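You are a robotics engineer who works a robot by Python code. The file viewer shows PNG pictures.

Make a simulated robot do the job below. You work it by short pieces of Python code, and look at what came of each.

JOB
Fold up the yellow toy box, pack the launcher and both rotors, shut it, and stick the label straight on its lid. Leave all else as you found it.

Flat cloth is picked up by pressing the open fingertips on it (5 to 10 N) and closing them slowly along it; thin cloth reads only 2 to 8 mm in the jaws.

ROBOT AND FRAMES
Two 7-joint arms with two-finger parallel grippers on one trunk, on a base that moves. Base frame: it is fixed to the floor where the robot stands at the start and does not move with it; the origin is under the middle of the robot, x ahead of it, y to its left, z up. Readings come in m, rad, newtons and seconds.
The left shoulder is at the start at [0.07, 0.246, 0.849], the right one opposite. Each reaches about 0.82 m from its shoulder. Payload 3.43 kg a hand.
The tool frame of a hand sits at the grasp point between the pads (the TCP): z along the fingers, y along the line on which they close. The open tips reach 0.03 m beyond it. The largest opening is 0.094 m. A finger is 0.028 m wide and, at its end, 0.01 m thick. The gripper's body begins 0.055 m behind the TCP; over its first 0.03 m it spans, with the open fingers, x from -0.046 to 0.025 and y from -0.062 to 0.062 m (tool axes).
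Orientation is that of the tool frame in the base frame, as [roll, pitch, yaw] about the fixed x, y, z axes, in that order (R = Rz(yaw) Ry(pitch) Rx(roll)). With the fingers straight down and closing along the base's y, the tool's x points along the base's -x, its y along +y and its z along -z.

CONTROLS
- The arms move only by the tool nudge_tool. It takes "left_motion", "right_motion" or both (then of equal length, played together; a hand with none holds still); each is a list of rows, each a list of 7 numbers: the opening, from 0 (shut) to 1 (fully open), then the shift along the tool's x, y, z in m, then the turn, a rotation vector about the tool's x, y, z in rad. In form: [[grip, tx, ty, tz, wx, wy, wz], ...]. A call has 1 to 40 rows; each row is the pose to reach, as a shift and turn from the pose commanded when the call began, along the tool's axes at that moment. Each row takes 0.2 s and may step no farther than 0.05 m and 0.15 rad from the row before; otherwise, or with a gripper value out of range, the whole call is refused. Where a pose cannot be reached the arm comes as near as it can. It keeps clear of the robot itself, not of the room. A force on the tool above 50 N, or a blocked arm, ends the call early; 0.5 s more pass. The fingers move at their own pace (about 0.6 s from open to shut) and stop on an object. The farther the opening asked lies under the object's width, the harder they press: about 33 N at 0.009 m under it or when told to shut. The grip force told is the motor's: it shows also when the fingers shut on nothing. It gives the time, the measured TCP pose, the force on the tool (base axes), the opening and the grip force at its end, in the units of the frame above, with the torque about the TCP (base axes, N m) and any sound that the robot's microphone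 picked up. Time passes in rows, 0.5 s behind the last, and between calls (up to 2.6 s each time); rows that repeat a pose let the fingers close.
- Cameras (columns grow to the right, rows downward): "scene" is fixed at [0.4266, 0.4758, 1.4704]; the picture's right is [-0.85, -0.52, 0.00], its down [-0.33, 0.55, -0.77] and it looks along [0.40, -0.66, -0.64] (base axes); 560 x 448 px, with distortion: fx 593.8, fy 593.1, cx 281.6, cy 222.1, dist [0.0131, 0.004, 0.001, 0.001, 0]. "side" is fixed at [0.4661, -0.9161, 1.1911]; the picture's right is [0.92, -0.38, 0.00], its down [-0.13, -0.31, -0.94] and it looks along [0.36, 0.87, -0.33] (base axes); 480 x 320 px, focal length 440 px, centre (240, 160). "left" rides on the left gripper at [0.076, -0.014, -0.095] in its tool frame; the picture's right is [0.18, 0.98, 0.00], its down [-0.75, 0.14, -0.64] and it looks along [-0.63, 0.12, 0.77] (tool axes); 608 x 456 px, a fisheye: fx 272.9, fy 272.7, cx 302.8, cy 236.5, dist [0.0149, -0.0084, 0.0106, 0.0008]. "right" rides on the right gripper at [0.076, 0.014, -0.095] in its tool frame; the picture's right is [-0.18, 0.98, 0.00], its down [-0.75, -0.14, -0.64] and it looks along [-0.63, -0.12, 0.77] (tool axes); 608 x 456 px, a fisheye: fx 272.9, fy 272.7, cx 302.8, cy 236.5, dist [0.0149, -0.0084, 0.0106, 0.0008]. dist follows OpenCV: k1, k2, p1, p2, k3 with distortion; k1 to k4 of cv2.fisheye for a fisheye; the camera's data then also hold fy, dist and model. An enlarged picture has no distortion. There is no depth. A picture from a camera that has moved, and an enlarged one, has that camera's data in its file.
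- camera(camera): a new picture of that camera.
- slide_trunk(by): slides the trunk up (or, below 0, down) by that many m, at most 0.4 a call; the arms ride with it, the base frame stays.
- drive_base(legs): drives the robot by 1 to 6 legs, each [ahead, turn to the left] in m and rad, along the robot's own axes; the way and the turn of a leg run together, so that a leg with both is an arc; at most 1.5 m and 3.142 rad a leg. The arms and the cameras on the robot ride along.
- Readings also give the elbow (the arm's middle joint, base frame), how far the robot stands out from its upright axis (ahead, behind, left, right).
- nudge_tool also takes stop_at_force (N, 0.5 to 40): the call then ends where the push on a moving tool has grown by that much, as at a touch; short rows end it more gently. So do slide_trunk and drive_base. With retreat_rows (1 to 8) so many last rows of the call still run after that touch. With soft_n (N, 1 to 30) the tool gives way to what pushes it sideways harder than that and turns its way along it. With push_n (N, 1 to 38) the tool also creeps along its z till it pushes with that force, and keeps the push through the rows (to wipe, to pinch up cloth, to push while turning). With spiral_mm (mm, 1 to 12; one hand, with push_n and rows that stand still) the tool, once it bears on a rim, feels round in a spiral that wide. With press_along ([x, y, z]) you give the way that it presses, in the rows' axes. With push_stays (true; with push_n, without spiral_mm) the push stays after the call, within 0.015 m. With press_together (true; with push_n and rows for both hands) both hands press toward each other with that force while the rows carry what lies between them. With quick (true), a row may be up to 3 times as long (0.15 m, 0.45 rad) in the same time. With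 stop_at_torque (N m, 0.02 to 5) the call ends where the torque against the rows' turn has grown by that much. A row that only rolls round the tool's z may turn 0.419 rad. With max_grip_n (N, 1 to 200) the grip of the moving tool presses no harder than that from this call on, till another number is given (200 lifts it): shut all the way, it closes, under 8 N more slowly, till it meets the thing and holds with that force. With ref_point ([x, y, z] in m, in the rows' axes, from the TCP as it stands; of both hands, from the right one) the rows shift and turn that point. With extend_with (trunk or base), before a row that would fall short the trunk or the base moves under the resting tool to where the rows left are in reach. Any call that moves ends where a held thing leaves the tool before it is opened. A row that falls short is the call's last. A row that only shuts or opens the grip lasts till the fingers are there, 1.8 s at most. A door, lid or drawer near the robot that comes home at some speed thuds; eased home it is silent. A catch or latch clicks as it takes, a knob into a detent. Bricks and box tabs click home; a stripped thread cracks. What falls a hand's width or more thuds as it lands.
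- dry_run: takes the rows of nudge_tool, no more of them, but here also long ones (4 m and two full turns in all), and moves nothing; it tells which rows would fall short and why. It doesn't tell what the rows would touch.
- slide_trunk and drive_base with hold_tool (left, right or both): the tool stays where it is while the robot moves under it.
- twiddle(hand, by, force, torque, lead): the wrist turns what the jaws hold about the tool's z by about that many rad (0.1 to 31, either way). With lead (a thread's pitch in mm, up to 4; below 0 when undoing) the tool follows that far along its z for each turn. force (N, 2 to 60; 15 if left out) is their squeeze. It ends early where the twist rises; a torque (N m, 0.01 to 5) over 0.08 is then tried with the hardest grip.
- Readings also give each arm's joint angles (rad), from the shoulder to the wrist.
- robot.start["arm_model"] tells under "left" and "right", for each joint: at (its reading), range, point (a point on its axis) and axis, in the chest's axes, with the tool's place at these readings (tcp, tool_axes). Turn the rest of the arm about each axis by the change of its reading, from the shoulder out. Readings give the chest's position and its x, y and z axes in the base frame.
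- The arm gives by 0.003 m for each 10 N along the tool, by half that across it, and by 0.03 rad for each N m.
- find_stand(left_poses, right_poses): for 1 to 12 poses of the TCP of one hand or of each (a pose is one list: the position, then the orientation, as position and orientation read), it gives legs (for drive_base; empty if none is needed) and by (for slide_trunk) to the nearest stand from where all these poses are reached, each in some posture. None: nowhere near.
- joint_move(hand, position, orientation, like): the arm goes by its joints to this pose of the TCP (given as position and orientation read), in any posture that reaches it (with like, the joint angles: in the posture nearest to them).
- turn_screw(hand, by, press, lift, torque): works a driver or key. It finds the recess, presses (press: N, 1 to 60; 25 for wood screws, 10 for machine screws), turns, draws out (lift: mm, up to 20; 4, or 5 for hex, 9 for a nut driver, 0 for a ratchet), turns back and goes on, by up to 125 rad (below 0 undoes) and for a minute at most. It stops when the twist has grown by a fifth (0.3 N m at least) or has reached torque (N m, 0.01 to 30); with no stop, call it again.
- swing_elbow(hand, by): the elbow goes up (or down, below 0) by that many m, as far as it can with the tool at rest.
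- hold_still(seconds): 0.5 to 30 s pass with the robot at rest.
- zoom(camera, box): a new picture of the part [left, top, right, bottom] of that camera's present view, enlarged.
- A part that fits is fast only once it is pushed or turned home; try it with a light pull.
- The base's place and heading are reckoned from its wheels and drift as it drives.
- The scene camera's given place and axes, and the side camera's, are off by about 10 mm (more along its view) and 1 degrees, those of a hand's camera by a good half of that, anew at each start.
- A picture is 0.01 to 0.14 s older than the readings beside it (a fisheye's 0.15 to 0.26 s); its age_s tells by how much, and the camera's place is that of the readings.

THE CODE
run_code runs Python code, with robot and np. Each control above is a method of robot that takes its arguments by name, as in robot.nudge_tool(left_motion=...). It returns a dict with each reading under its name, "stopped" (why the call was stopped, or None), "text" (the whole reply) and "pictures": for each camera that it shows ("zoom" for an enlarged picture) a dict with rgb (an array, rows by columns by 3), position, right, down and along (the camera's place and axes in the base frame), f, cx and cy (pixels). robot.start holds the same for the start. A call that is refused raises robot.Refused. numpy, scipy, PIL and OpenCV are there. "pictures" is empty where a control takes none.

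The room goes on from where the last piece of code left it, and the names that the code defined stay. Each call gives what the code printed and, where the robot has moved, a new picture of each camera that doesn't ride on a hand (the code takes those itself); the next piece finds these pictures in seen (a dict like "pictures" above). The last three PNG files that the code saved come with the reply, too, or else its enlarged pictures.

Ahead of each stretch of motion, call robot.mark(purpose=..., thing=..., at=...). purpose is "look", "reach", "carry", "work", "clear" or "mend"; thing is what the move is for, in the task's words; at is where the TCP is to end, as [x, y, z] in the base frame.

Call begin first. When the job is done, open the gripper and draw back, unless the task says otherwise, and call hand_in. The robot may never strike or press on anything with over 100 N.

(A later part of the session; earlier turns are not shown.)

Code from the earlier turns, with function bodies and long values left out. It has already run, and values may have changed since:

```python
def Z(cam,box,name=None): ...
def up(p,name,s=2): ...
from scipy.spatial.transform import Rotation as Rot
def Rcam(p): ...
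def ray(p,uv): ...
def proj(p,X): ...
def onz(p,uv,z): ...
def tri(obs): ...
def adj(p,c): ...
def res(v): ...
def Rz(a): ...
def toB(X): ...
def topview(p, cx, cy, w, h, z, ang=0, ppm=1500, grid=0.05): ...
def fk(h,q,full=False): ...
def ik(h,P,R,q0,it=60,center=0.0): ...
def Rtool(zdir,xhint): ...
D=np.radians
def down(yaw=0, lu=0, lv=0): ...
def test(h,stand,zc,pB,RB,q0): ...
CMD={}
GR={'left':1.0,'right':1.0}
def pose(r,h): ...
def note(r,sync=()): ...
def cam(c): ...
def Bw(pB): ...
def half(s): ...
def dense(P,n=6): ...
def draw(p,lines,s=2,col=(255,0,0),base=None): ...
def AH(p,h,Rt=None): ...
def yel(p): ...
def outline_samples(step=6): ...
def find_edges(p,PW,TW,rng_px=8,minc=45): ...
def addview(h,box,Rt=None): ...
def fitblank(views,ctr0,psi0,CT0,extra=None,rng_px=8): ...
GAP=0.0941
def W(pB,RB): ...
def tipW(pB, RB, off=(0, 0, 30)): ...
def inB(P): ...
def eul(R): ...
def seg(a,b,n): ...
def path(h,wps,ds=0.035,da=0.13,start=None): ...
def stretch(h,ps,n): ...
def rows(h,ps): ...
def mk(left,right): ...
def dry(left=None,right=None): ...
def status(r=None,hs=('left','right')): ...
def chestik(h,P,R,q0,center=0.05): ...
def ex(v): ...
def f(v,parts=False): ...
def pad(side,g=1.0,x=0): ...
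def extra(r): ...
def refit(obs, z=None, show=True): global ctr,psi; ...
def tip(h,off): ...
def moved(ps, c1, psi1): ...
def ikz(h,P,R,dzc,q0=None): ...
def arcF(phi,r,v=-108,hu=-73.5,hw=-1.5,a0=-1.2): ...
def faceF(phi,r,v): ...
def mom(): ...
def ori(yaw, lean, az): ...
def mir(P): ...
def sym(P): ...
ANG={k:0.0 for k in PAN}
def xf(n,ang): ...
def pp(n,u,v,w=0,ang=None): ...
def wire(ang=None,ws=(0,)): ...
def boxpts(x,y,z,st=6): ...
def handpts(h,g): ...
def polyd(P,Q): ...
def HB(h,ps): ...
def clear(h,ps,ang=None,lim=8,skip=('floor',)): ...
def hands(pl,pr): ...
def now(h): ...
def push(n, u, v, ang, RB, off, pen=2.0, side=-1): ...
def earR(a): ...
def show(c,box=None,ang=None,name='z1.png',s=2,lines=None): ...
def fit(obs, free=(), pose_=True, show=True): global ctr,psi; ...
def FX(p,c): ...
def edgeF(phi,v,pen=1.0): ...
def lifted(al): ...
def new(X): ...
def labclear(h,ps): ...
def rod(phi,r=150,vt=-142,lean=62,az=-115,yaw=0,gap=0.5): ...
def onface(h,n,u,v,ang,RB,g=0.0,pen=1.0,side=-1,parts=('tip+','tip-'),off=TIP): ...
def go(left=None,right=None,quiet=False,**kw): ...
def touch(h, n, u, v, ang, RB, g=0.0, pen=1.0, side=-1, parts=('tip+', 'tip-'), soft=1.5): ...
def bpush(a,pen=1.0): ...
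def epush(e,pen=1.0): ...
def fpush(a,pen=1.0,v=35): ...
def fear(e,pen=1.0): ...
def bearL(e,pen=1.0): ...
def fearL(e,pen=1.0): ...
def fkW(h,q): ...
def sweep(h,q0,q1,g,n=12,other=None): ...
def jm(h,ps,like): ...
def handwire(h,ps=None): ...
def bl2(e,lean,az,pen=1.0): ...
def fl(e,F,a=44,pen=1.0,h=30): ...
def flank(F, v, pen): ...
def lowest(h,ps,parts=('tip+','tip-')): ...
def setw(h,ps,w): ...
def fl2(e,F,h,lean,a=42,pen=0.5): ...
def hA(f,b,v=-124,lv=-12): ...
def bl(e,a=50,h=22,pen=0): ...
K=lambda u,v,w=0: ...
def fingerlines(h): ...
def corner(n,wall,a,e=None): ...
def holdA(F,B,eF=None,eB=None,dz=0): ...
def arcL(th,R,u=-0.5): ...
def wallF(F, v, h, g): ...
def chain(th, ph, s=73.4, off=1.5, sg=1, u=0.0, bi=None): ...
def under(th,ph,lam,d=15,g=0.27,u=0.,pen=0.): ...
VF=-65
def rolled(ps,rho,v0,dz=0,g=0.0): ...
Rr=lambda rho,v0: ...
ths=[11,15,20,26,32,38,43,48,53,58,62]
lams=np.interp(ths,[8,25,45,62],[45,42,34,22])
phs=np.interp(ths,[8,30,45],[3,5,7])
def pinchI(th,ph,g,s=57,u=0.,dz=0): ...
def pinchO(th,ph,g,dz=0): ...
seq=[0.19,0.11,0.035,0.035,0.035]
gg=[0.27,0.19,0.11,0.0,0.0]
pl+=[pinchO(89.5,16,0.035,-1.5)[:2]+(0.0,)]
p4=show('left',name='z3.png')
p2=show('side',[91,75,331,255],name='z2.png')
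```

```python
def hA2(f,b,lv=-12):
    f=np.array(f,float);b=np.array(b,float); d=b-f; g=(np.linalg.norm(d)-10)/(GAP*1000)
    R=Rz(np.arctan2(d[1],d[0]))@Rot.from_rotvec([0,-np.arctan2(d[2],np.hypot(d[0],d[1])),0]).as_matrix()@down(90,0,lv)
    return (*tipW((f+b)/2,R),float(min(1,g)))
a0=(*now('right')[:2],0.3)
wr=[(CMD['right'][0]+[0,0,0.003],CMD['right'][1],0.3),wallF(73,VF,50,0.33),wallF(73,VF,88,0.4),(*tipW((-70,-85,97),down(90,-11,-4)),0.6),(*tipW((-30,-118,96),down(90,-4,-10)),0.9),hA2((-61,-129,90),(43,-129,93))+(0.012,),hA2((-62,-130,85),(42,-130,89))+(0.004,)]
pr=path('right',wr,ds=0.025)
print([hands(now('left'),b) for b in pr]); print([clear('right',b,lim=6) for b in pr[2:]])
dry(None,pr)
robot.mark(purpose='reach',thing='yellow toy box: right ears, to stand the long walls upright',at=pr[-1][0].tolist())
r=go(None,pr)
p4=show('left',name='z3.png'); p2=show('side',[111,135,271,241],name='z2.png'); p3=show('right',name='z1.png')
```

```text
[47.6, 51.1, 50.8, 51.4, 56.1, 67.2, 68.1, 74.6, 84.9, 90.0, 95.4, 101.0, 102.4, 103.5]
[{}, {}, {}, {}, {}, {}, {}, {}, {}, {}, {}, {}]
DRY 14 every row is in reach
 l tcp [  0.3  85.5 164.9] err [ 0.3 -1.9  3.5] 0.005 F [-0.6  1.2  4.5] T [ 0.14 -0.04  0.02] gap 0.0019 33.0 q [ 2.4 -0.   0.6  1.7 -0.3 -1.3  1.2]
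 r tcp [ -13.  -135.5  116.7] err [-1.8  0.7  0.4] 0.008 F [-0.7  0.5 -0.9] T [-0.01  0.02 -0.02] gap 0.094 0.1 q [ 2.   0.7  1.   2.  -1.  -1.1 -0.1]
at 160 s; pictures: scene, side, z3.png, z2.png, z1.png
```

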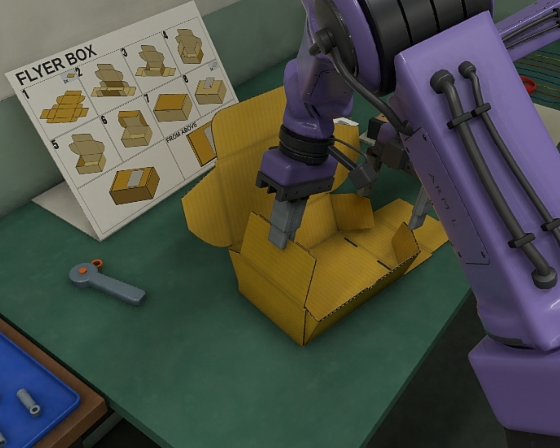

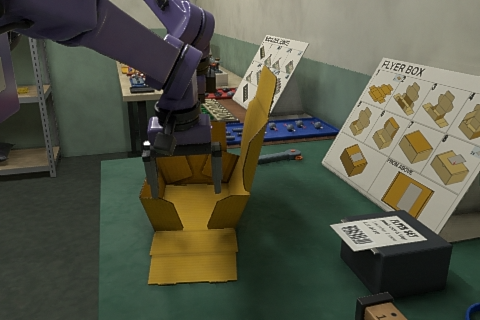

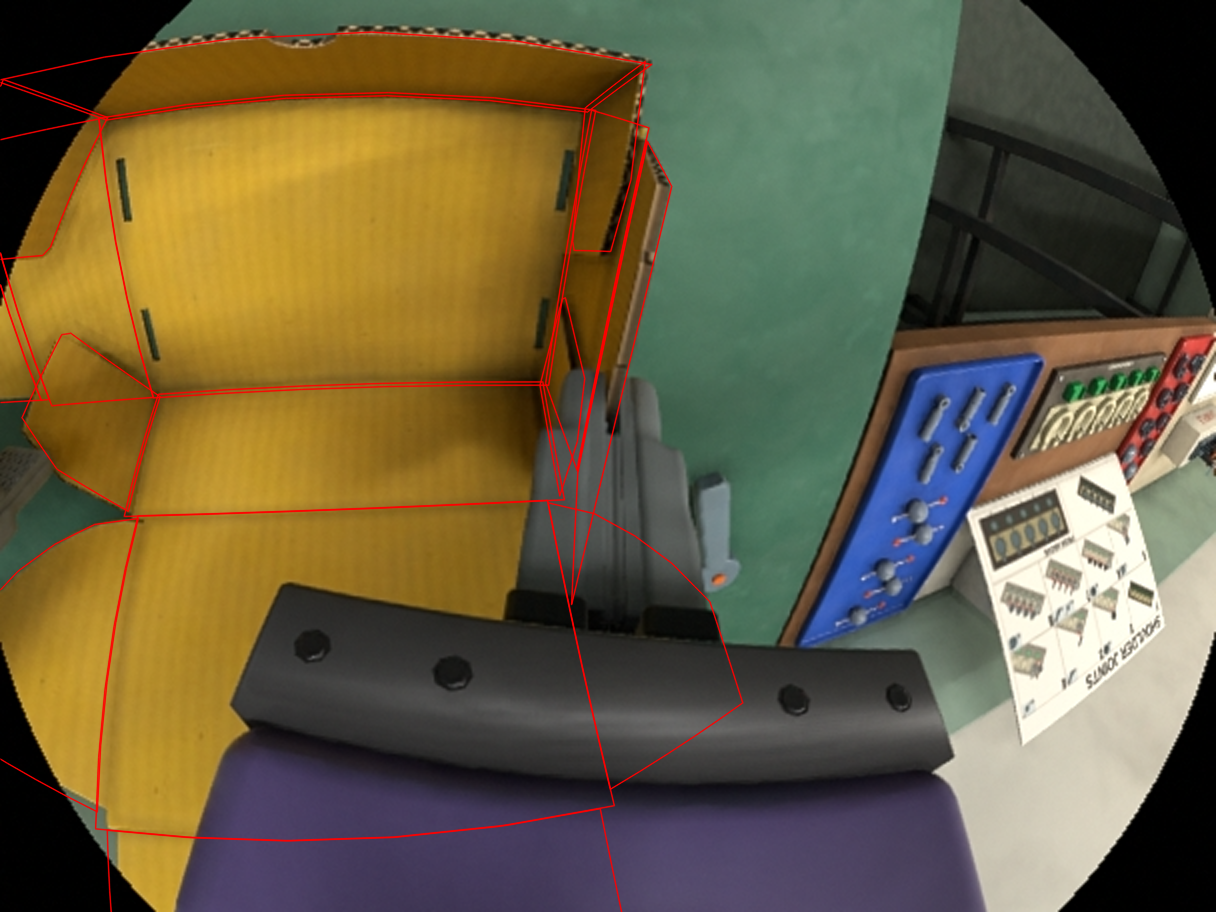

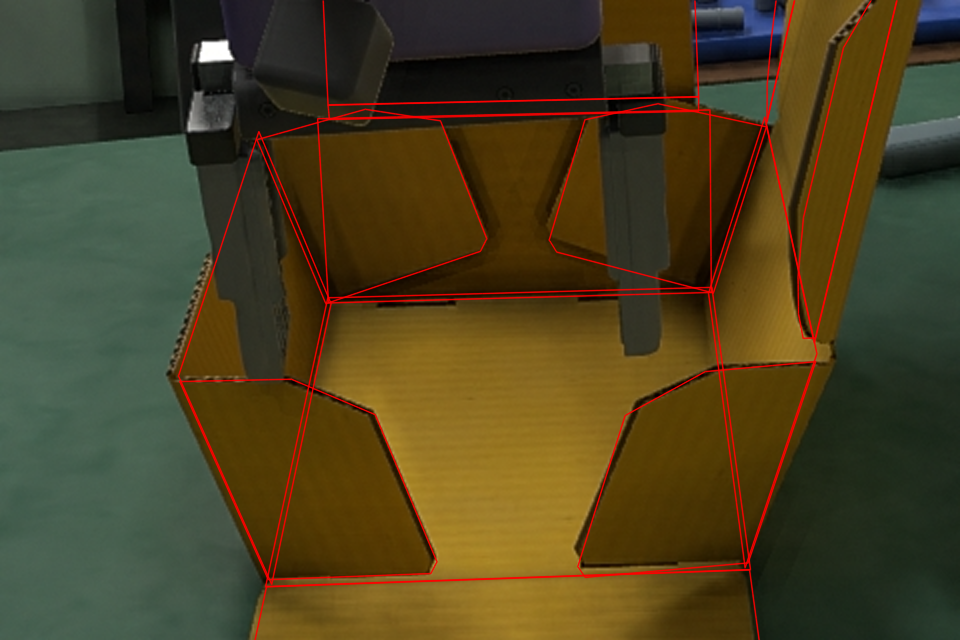

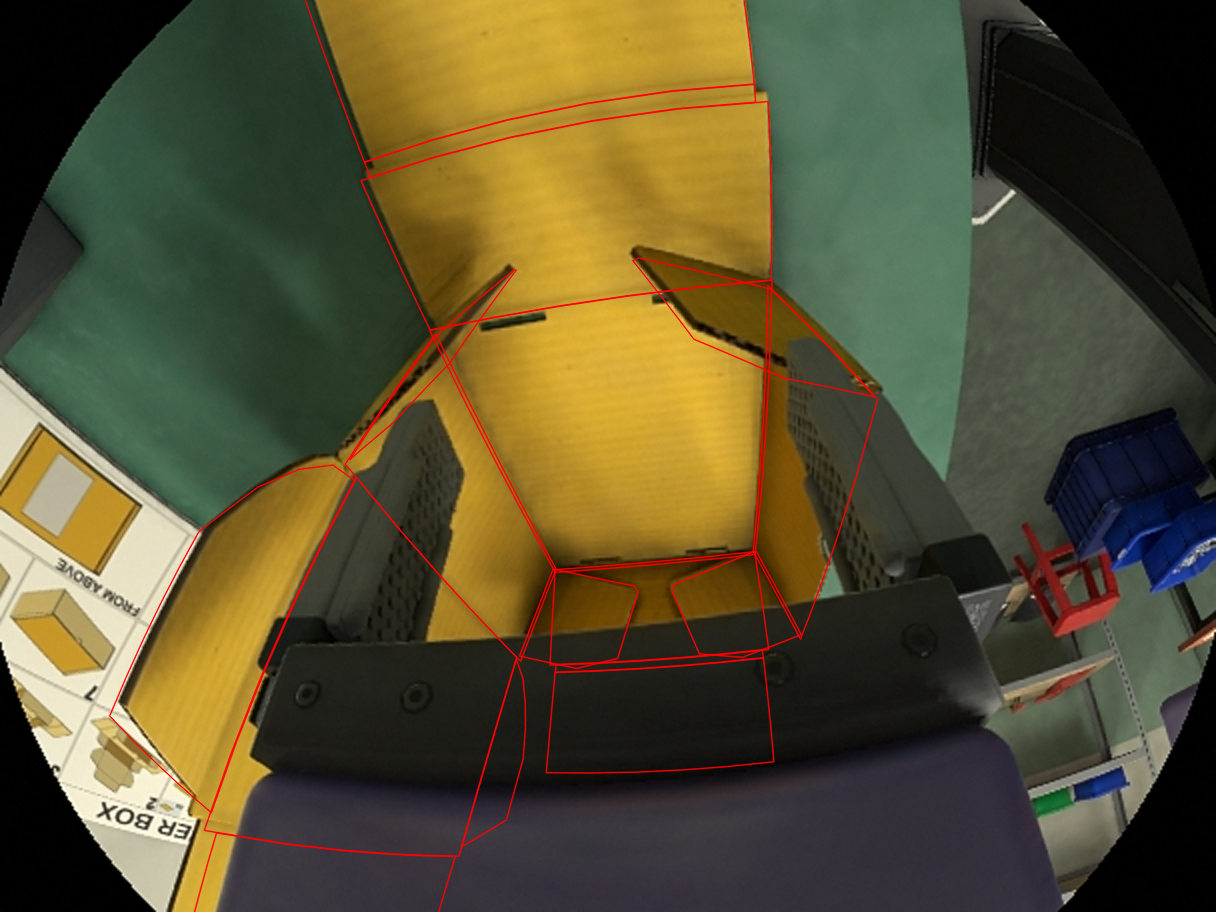

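```python
ANG.update(F=72,B=71.7,eFR=59,eBR=57)
print(corner('eFR','F',72),corner('eBR','B',71.7),corner('eFR','F',86))
v=-130
t=[hA2((-60,v,79),(44,v,83)),hA2((-60,v,74.8),(44,v,79.5)),hA2((-60,v,74.6),(44,v,79.5)),hA2((-53,v,72.8),(51,v,80)),hA2((-46.5,v,70.3),(57.5,v,80)),hA2((-42.5,v,68.6),(61.5,v,78)),hA2((-42,v,68.2),(62,v,73.5)),hA2((-42,v,67.7),(62,v,72.7))]
t=[(a[0],a[1],1.0) for a in t]
robot.mark(purpose='work',thing='yellow toy box: stand the long walls upright by their right ears',at=hA2((-31,-113,62),(31,-113,62))[0].tolist())
r=go(None,t)
print([tip('right',(0,y,30)).round(1) for y in(52,-52)])
ANG['F']=86
p2=show('side',[111,135,271,241],name='z2.png'); p3=show('right',name='z1.png')
```

```text
[ -60.5771 -130.2286   75.29  ] [  61.7134 -131.4659   75.1128] [ -42.3779 -130.2286   69.931 ]
 l tcp [  0.1  85.9 164.8] err [ 0.1 -1.5  3.4] 0.009 F [1.6 2.2 3. ] T [ 0.21 -0.16 -0.03] gap 0.0019 32.8 q [ 2.4 -0.   0.6  1.7 -0.3 -1.3  1.2]
 r tcp [   8.2 -133.6  103.1] err [-0.4  2.7  3.6] 0.011 F [-0.3 -2.2 12.5] T [-0.02 -0.07 -0.05] gap 0.0937 0.1 q [ 2.   0.7  1.   1.9 -1.  -1.1 -0.2]
[array([ -42. , -127.5,   70.8]), array([  61.8, -127.3,   76.8])]
at 162 s; pictures: scene, side, z2.png, z1.png
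```

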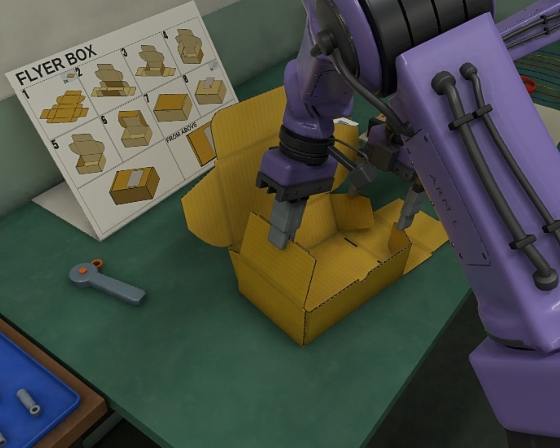

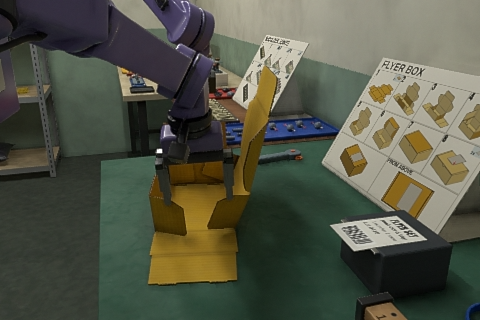

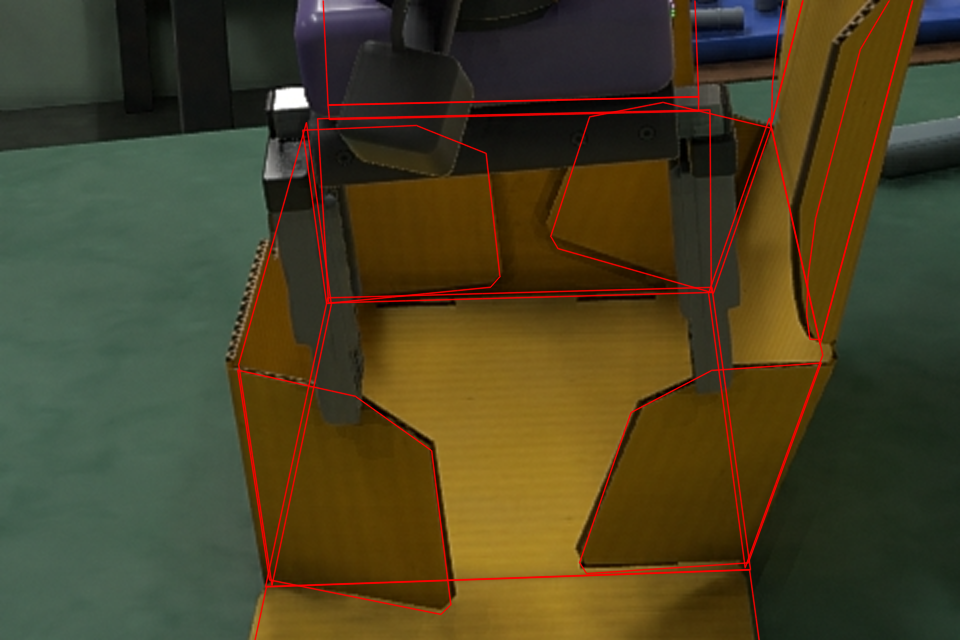

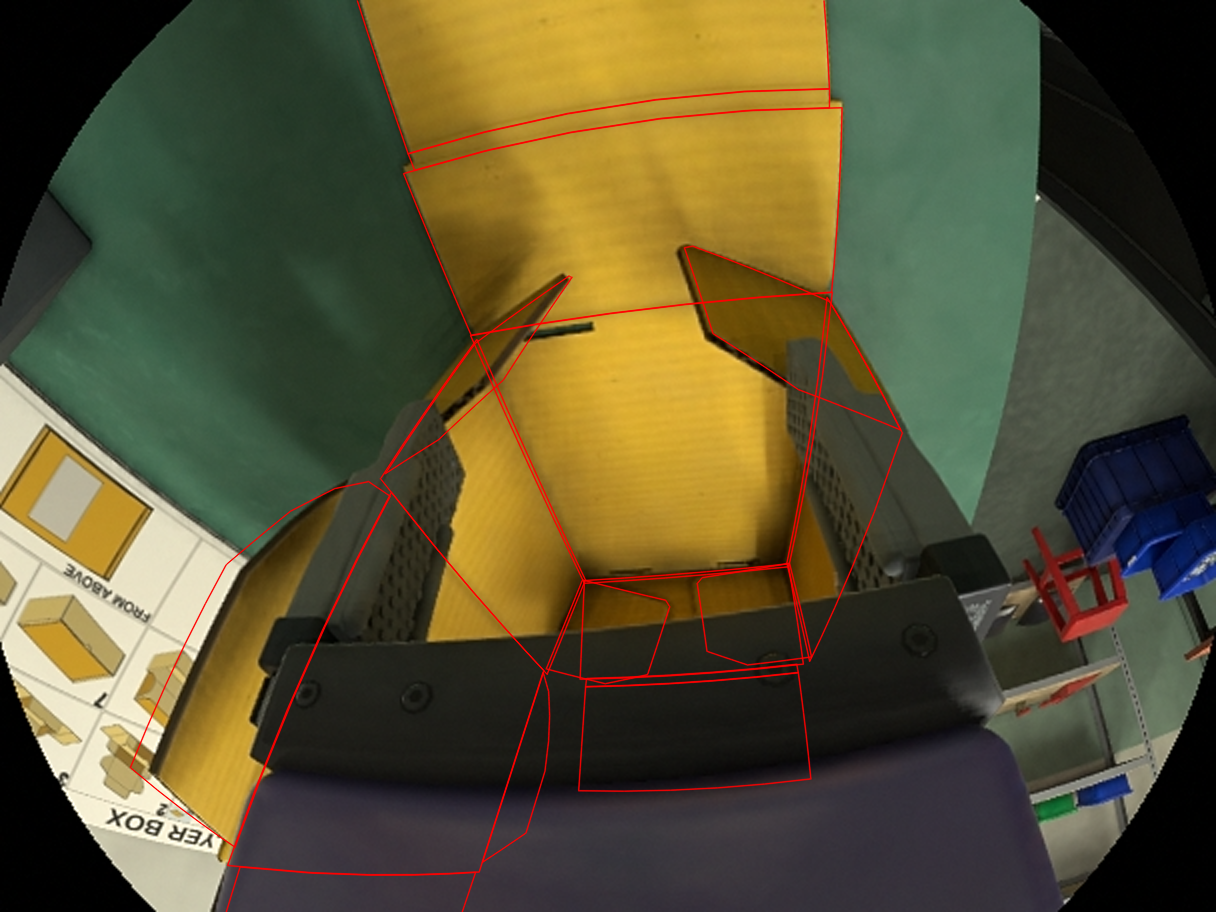

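```python
f0=np.array([-42,-130,67.7])-corner('eFR','F',85.5,59); b0=np.array([62,-130,72.7])-corner('eBR','B',71.7,57)
def holdA(F,B,eF,eB,dz=0): return hA2(corner('eFR','F',F,eF)+f0+[0,0,dz],corner('eBR','B',B,eB)+b0+[0,0,dz])
t=[holdA(85.5+4*k,71.7+17.6*k,59+27*k,57+29*k,-1.5*min(1,3*k)) for k in np.linspace(0,1,8)[1:]]
gs=[1.0]+[a[2] for a in t]; t=[(a[0],a[1],g) for a,g in zip(t+[t[-1]],gs)]
for a in t: print(inB(a[0]).round(1),round(a[2],3),hands(now('left'),a))
r=go(None,t)
ANG.update(F=89.5,B=89.3,eFR=86,eBR=86,lid=2,wR=25)
p4=show('left',name='z3.png'); p2=show('side',[111,115,301,241],name='z2.png'); p3=show('right',name='z1.png')
```

```text
[   7.1 -133.7   98.7] 1.0 103.3
[   5.7 -131.1   97.7] 0.927 101.2
[   4.4 -128.4   96.9] 0.857 98.9
[   3.2 -125.6   96.2] 0.791 96.4
[   2.2 -122.8   95.4] 0.729 93.8
[   1.4 -119.9   94.5] 0.672 91.1
[   0.8 -117.    93.4] 0.62 88.4
[   0.8 -117.    93.4] 0.573 88.4
 l tcp [ -1.   84.1 164.3] err [-1.  -3.3  2.9] 0.007 F [1.9 1.7 1.6] T [0.16 0.18 0.23] gap 0.0019 33.2 q [ 2.4 -0.   0.6  1.7 -0.3 -1.3  1.2]
 r tcp [   0.9 -117.7   99.3] err [ 0.1 -0.7  5.9] 0.02 F [-5.8 -3.5 18. ] T [-0.05 -0.43 -0.2 ] gap 0.0531 0.1 q [ 1.9  0.6  1.   1.9 -1.  -1.1 -0.2]
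at 164 s; pictures: scene, side, z3.png, z2.png, z1.png
```

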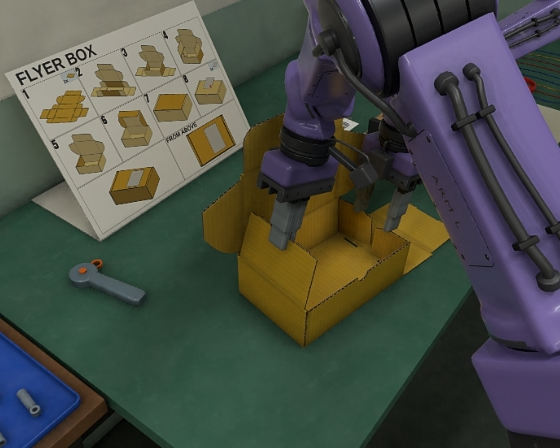

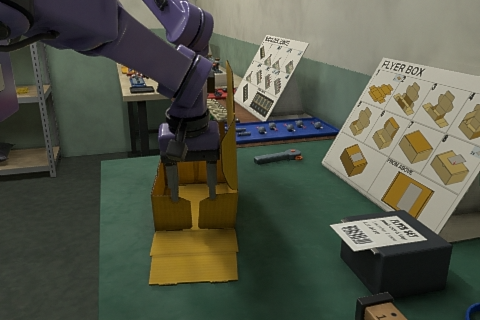

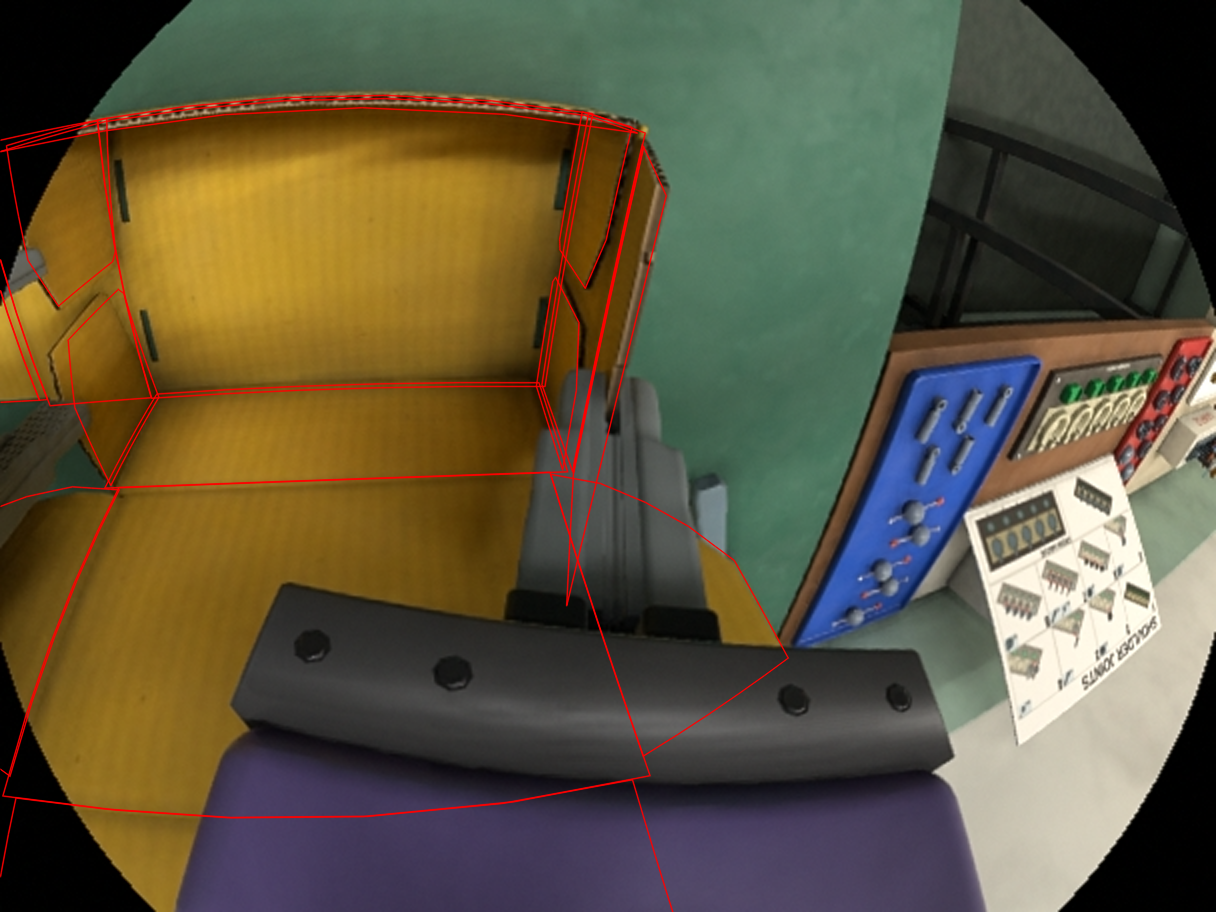

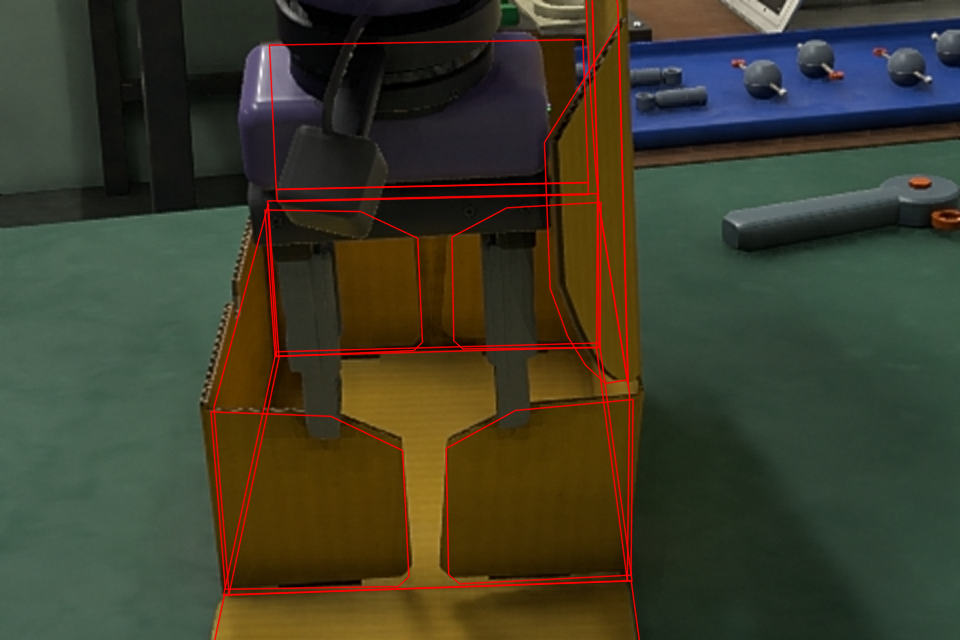

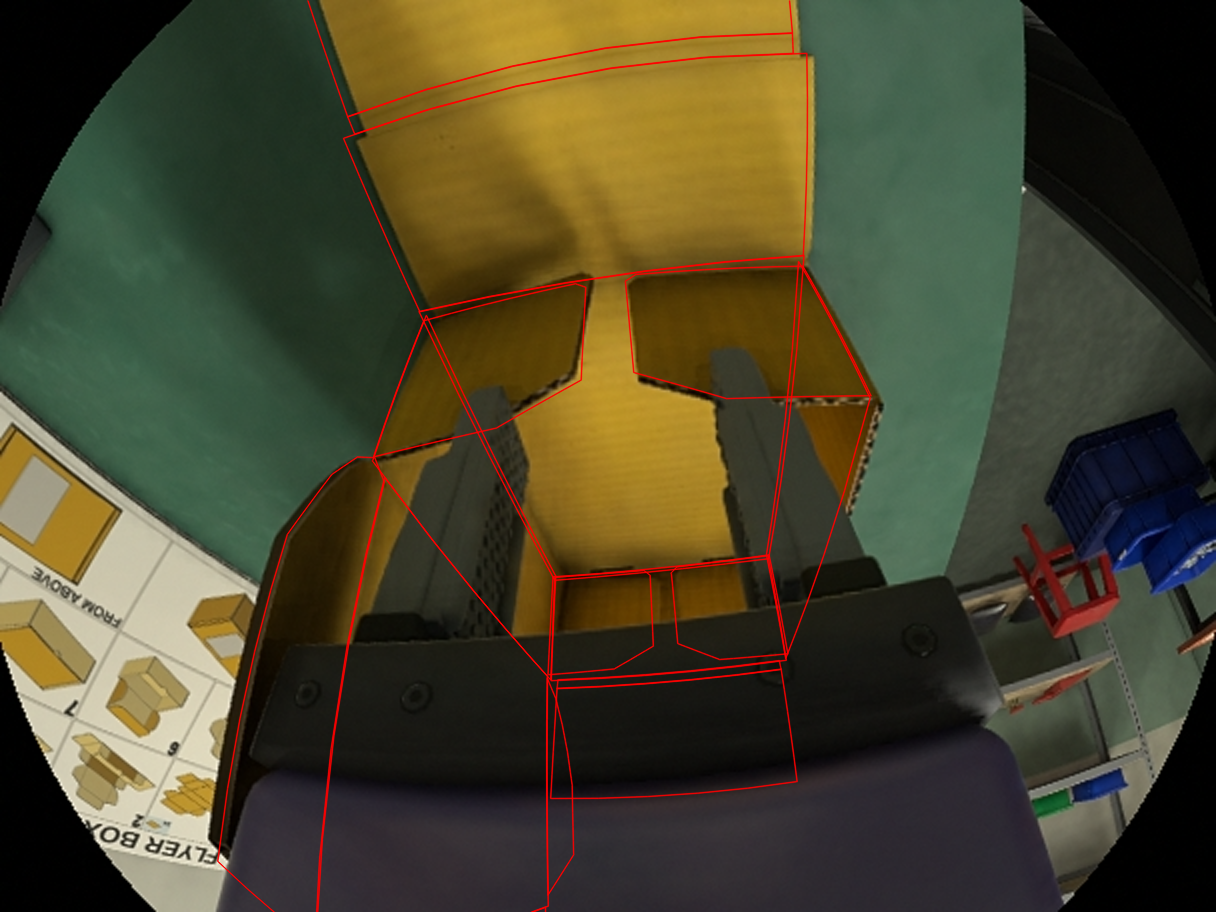

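```python
def rollp(ph,s,lam,g,ref=1,th=90,sg=1,u=0.,pen=0.,bi=None,yaw=0):
    # the pad edge of finger ref (+1 outer, -1 inner) lies over the point s of the inner wall's outer face; the nearest tip edge touches it
    RB=down(yaw,0,sg*lam); p=chain(th,ph,s=s,sg=sg,u=u,bi=bi); a=D(th+ph); n=np.array([0,sg*np.sin(a),-np.cos(a)]); e=np.array([0,sg*np.cos(a),np.sin(a)])
    ys=sg*(1 if abs(yaw)<90 else -1); hg=g*GAP*500; o=np.array([0,ys*ref*hg,30])
    X=np.array([(0,ys*k*(hg+t),30) for k in(1,-1) for t in(0,9)]); X=(X-o)@RB.T; ok=(X@e+s<73.4)&(X@e+s>-8)
    d=(X[ok]@n).min()
    return (*tipW(p-n*(d+pen),RB,o),g)
A=[(17,57.4,-13,.1),(21,56.5,-10,.2),(27,53,-7,.3),(34,49.5,-4,.35),(42,46.5,-1,.35),(51,46.5,2,.35),(60,47,5,.35),(69,47.5,8,.35),(78,48,11,.35),(86,48.5,12,.33),(90,49,12,.22),(91,49.3,11,.12),(91,49.6,5,.04),(91,50,-2,.04)]
B_=[(91,54,-8,.12),(92,54.3,-12,.28),(94,54.6,-14,.46),(97,55,-15,.64),(100,55.3,-14,.78),(103,55.6,-12,.78)]
t=[rollp(*a) for a in A]+[rollp(*a,ref=-1) for a in B_]
gs=[0.0]+[a[2] for a in t]; pl=[(a[0],a[1],g_) for a,g_ in zip(t,gs)]
for a,k in zip(t,A+B_): print(k,inB(a[0]).round(0),'in',inB(a[0]+a[1]@np.array(pad(-1,a[2]))/1000).round(0),'out',inB(a[0]+a[1]@np.array(pad(1,a[2]))/1000).round(0),hands(a,now('right')),clear('left',a,{'bL':k[0],'oL':90},lim=8,skip=('floor','iL')))
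pr=[hA2(corner('eFR','F',89.5,86)+f0+[0,0,-3.6],corner('eBR','B',89.3,86)+b0+[0,0,-0.8])[:2]+(GR['right'],)]*len(pl)
dry(pl,pr)
a=Z('scene',[285,280,335,330]); up(a,'z1.png',2)
```

```text
(17, 57.4, -13, 0.1) [  0. 101. 168.] in [  0. 103. 137.] out [  0. 112. 139.] 113.9 {}
(21, 56.5, -10, 0.2) [  0. 102. 170.] in [  0.  98. 138.] out [ -0. 116. 142.] 124.5 {}
(27, 53, -7, 0.3) [ -0. 100. 170.] in [ -0.  89. 139.] out [ -0. 117. 142.] 127.8 {}
(34, 49.5, -4, 0.35) [ -0.  94. 169.] in [  0.  79. 138.] out [  0. 112. 140.] 125.8 {}
(42, 46.5, -1, 0.35) [  0.  79. 159.] in [ -0.  63. 129.] out [ -0.  96. 130.] 113.0 {}
(51, 46.5, 2, 0.35) [  0.  69. 153.] in [  0.  51. 124.] out [  0.  84. 122.] 105.1 {}
(60, 47, 5, 0.35) [ -0.  53. 132.] in [  0.  34. 103.] out [  0.  66. 101.] 88.6 {}
(69, 47.5, 8, 0.35) [ -0.  50. 125.] in [-0. 30. 98.] out [-0. 62. 93.] 88.6 {}
(78, 48, 11, 0.35) [  0.  49. 118.] in [ 0. 27. 92.] out [ 0. 59. 85.] 90.1 {}
(86, 48.5, 12, 0.33) [ -0.  48. 112.] in [-0. 27. 86.] out [-0. 57. 79.] 90.9 {}
(90, 49, 12, 0.22) [  0.  53. 107.] in [ 0. 36. 80.] out [ 0. 56. 76.] 95.3 {}
(91, 49.3, 11, 0.12) [ -0.  56. 105.] in [-0. 45. 77.] out [-0. 56. 75.] 98.0 {}
(91, 49.6, 5, 0.04) [  0.  57. 104.] in [ 0. 52. 74.] out [-0. 56. 74.] 92.4 {}
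(91, 50, -2, 0.04) [ -0.  53. 103.] in [-0. 52. 73.] out [ 0. 55. 73.] 79.7 {}
(91, 54, -8, 0.12) [ -0.  53. 105.] in [-0. 51. 74.] out [-0. 63. 76.] 70.7 {}
(92, 54.3, -12, 0.28) [ -0.  58. 106.] in [-0. 51. 73.] out [-0. 77. 79.] 62.9 {}
(94, 54.6, -14, 0.46) [  0.  65. 106.] in [ 0. 51. 71.] out [-0. 93. 82.] 60.9 {}
(97, 55, -15, 0.64) [  0.  72. 105.] in [ 0. 51. 68.] out [  0. 109.  83.] 63.6 {}
(100, 55.3, -14, 0.78) [ -0.  79. 102.] in [-0. 51. 64.] out [  0. 122.  82.] 74.4 {}
(103, 55.6, -12, 0.78) [-0. 81. 97.] in [-0. 51. 60.] out [ -0. 123.  75.] 83.5 {}
DRY 20 every row is in reach
at 164 s; pictures: scene, side, z1.png
```

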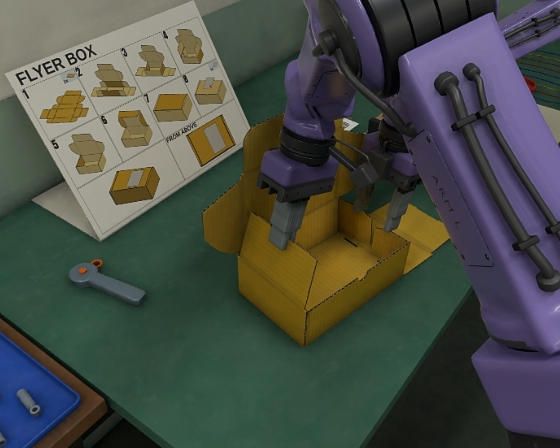

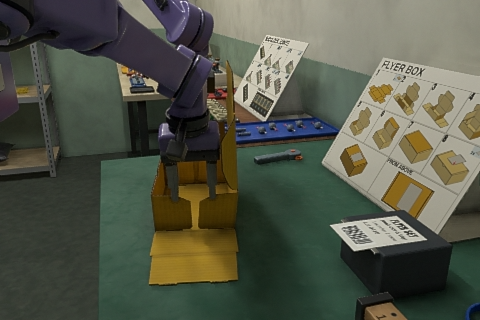

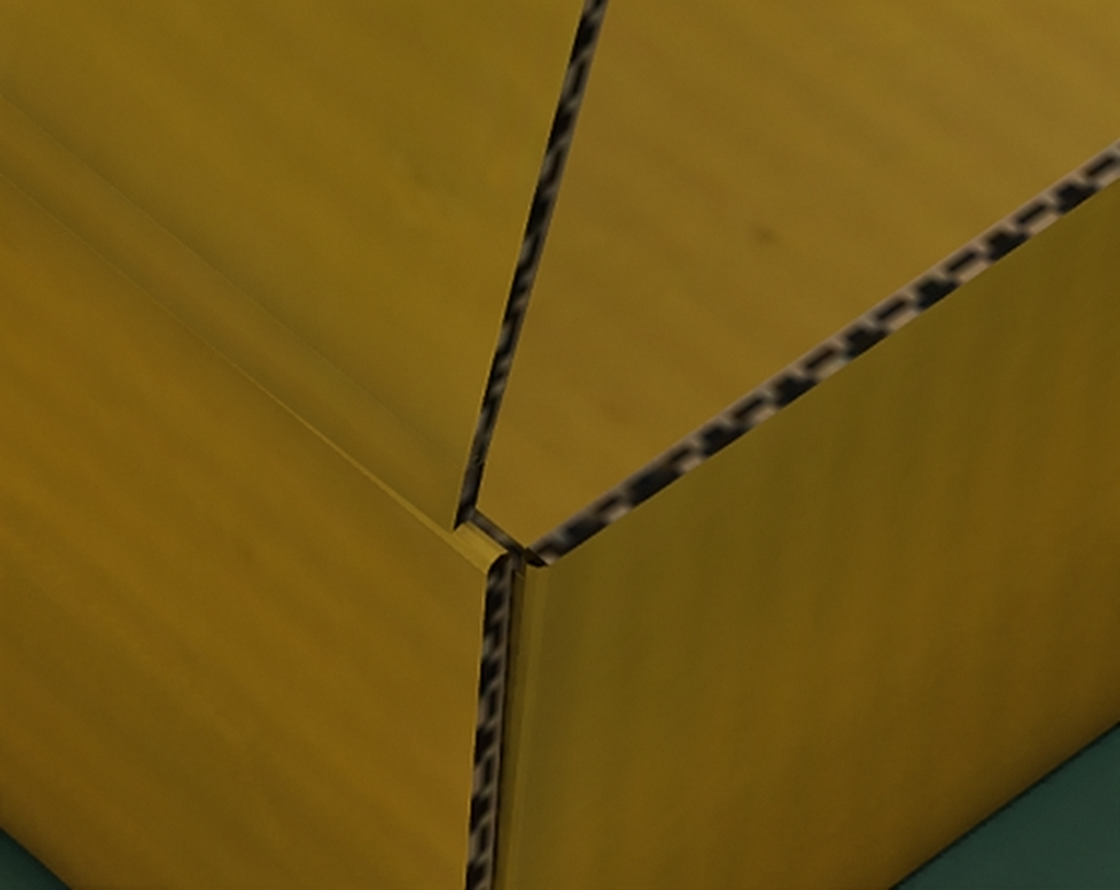

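```python
def rollp(ph,s,lam,g,ref=1,th=90,sg=1,u=0.,pen=0.,bi=None,yaw=0,only=False):
    RB=down(yaw,0,sg*lam); p=chain(th,ph,s=s,sg=sg,u=u,bi=bi); a=D(th+ph); n=np.array([0,sg*np.sin(a),-np.cos(a)]); e=np.array([0,sg*np.cos(a),np.sin(a)])
    ys=sg*(1 if abs(yaw)<90 else -1); hg=g*GAP*500; o=np.array([0,ys*ref*hg,30])
    ks=(ref,) if (only or th+ph<178) else (1,-1)
    X=np.array([(0,ys*k*(hg+t),30) for k in ks for t in(0,9)]); X=(X-o)@RB.T; ok=(X@e+s<73.4)&(X@e+s>-8)
    d=(X[ok]@n).min()
    return (*tipW(p-n*(d+pen),RB,o),g)
t=[rollp(*a) for a in A]+[rollp(*a,ref=-1) for a in B_]
gs=[0.0]+[a[2] for a in t]; pl=[(a[0],a[1],g_) for a,g_ in zip(t,gs)]
for a,k in zip(t,A+B_): print(k,inB(a[0]).round(0),'in',inB(a[0]+a[1]@np.array(pad(-1,a[2]))/1000).round(0),'out',inB(a[0]+a[1]@np.array(pad(1,a[2]))/1000).round(0),'end',chain(90,k[0]).round(0),clear('left',a,{'bL':k[0],'oL':90},lim=8,skip=('floor','iL')))
dry(pl,pr)
```

```text
(17, 57.4, -13, 0.1) [  0.  83. 162.] in [  0.  86. 132.] out [  0.  95. 134.] end [  0.  90. 149.] {}
(21, 56.5, -10, 0.2) [  0.  76. 160.] in [  0.  72. 129.] out [ -0.  91. 132.] end [  0.  85. 148.] {}
(27, 53, -7, 0.3) [  0.  69. 154.] in [  0.  58. 123.] out [ -0.  86. 126.] end [  0.  77. 144.] {}
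(34, 49.5, -4, 0.35) [  0.  63. 149.] in [  0.  49. 117.] out [  0.  82. 120.] end [  0.  69. 140.] {}
(42, 46.5, -1, 0.35) [  0.  61. 143.] in [  0.  45. 112.] out [ -0.  78. 113.] end [  0.  60. 133.] {}
(51, 46.5, 2, 0.35) [ -0.  56. 138.] in [ -0.  39. 108.] out [ -0.  72. 107.] end [  0.  51. 124.] {}
(60, 47, 5, 0.35) [ -0.  53. 132.] in [  0.  34. 103.] out [  0.  66. 101.] end [  0.  44. 114.] {}
(69, 47.5, 8, 0.35) [ -0.  50. 125.] in [-0. 30. 98.] out [-0. 62. 93.] end [  0.  38. 103.] {}
(78, 48, 11, 0.35) [  0.  49. 118.] in [ 0. 27. 92.] out [ 0. 59. 85.] end [ 0. 34. 91.] {}
(86, 48.5, 12, 0.33) [ -0.  48. 112.] in [-0. 27. 86.] out [-0. 57. 79.] end [ 0. 32. 80.] {}
(90, 49, 12, 0.22) [  0.  53. 107.] in [ 0. 36. 80.] out [ 0. 56. 76.] end [ 0. 32. 74.] {}
(91, 49.3, 11, 0.12) [ -0.  56. 105.] in [-0. 45. 77.] out [-0. 56. 75.] end [ 0. 32. 73.] {}
(91, 49.6, 5, 0.04) [  0.  57. 104.] in [ 0. 52. 74.] out [-0. 56. 74.] end [ 0. 32. 73.] {}
(91, 50, -2, 0.04) [ -0.  53. 103.] in [-0. 52. 73.] out [ 0. 55. 73.] end [ 0. 32. 73.] {}
(91, 54, -8, 0.12) [ -0.  53. 105.] in [-0. 51. 74.] out [-0. 63. 76.] end [ 0. 32. 73.] {}
(92, 54.3, -12, 0.28) [ -0.  58. 106.] in [-0. 51. 73.] out [-0. 77. 79.] end [ 0. 32. 71.] {}
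(94, 54.6, -14, 0.46) [  0.  65. 106.] in [ 0. 51. 71.] out [-0. 93. 82.] end [ 0. 32. 68.] {}
(97, 55, -15, 0.64) [  0.  72. 105.] in [ 0. 51. 68.] out [  0. 109.  83.] end [ 0. 33. 64.] {}
(100, 55.3, -14, 0.78) [ -0.  79. 102.] in [-0. 51. 64.] out [  0. 122.  82.] end [ 0. 33. 60.] {}
(103, 55.6, -12, 0.78) [-0. 81. 97.] in [-0. 51. 60.] out [ -0. 123.  75.] end [ 0. 34. 56.] {}
DRY 20 every row is in reach
at 164 s; pictures: scene, side
```

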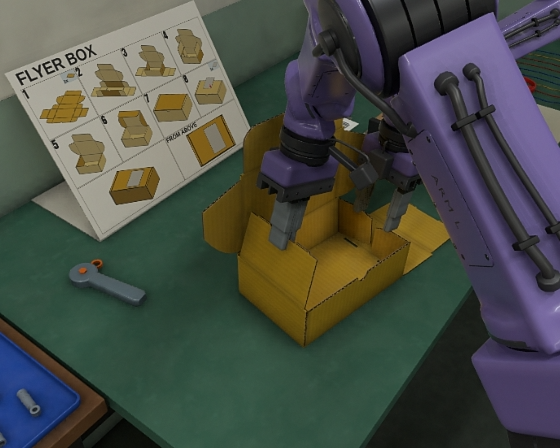

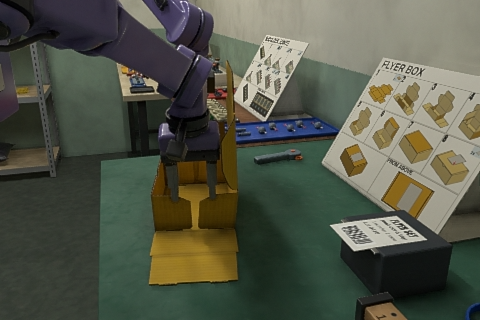

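```python
gs=[0.07]+[a[2] for a in t]; pl=[(a[0],a[1],g_) for a,g_ in zip(t,gs)]
pl1=[(*CMD['left'],0.0),(*CMD['left'],0.07)]+pl[:10]
robot.mark(purpose='work',thing='yellow toy box: roll the left inner wall over the ears',at=rollp(175,62,0,0.1,ref=-1)[0].tolist())
r=go(pl1,pr[:len(pl1)])
ANG.update(oL=90,bL=86)
p4=show('left',name='z3.png'); p2=show('side',[111,115,301,241],name='z2.png'); p1=show('scene',[200,210,380,354],name='z1.png')
```

```text
l tcp [  0.1  46.4 113.4] err [ 0.1 -1.9  1.7] 0.004 F [-1.3  0.2  3.3] T [ 0.08  0.01 -0.03] gap 0.0337 0.1 q [ 2.2  0.2  0.6  1.7 -0.4 -0.9  0.9]
 r tcp [   1.  -117.3   98.9] err [ 1.5 -0.3  6.2] 0.015 F [ 1.8 -0.3 18.5] T [ 0.09 -0.   -0.03] gap 0.0531 0.0 q [ 1.9  0.7  1.   1.9 -1.  -1.1 -0.2]
at 167 s; pictures: scene, side, z3.png, z2.png, z1.png
```

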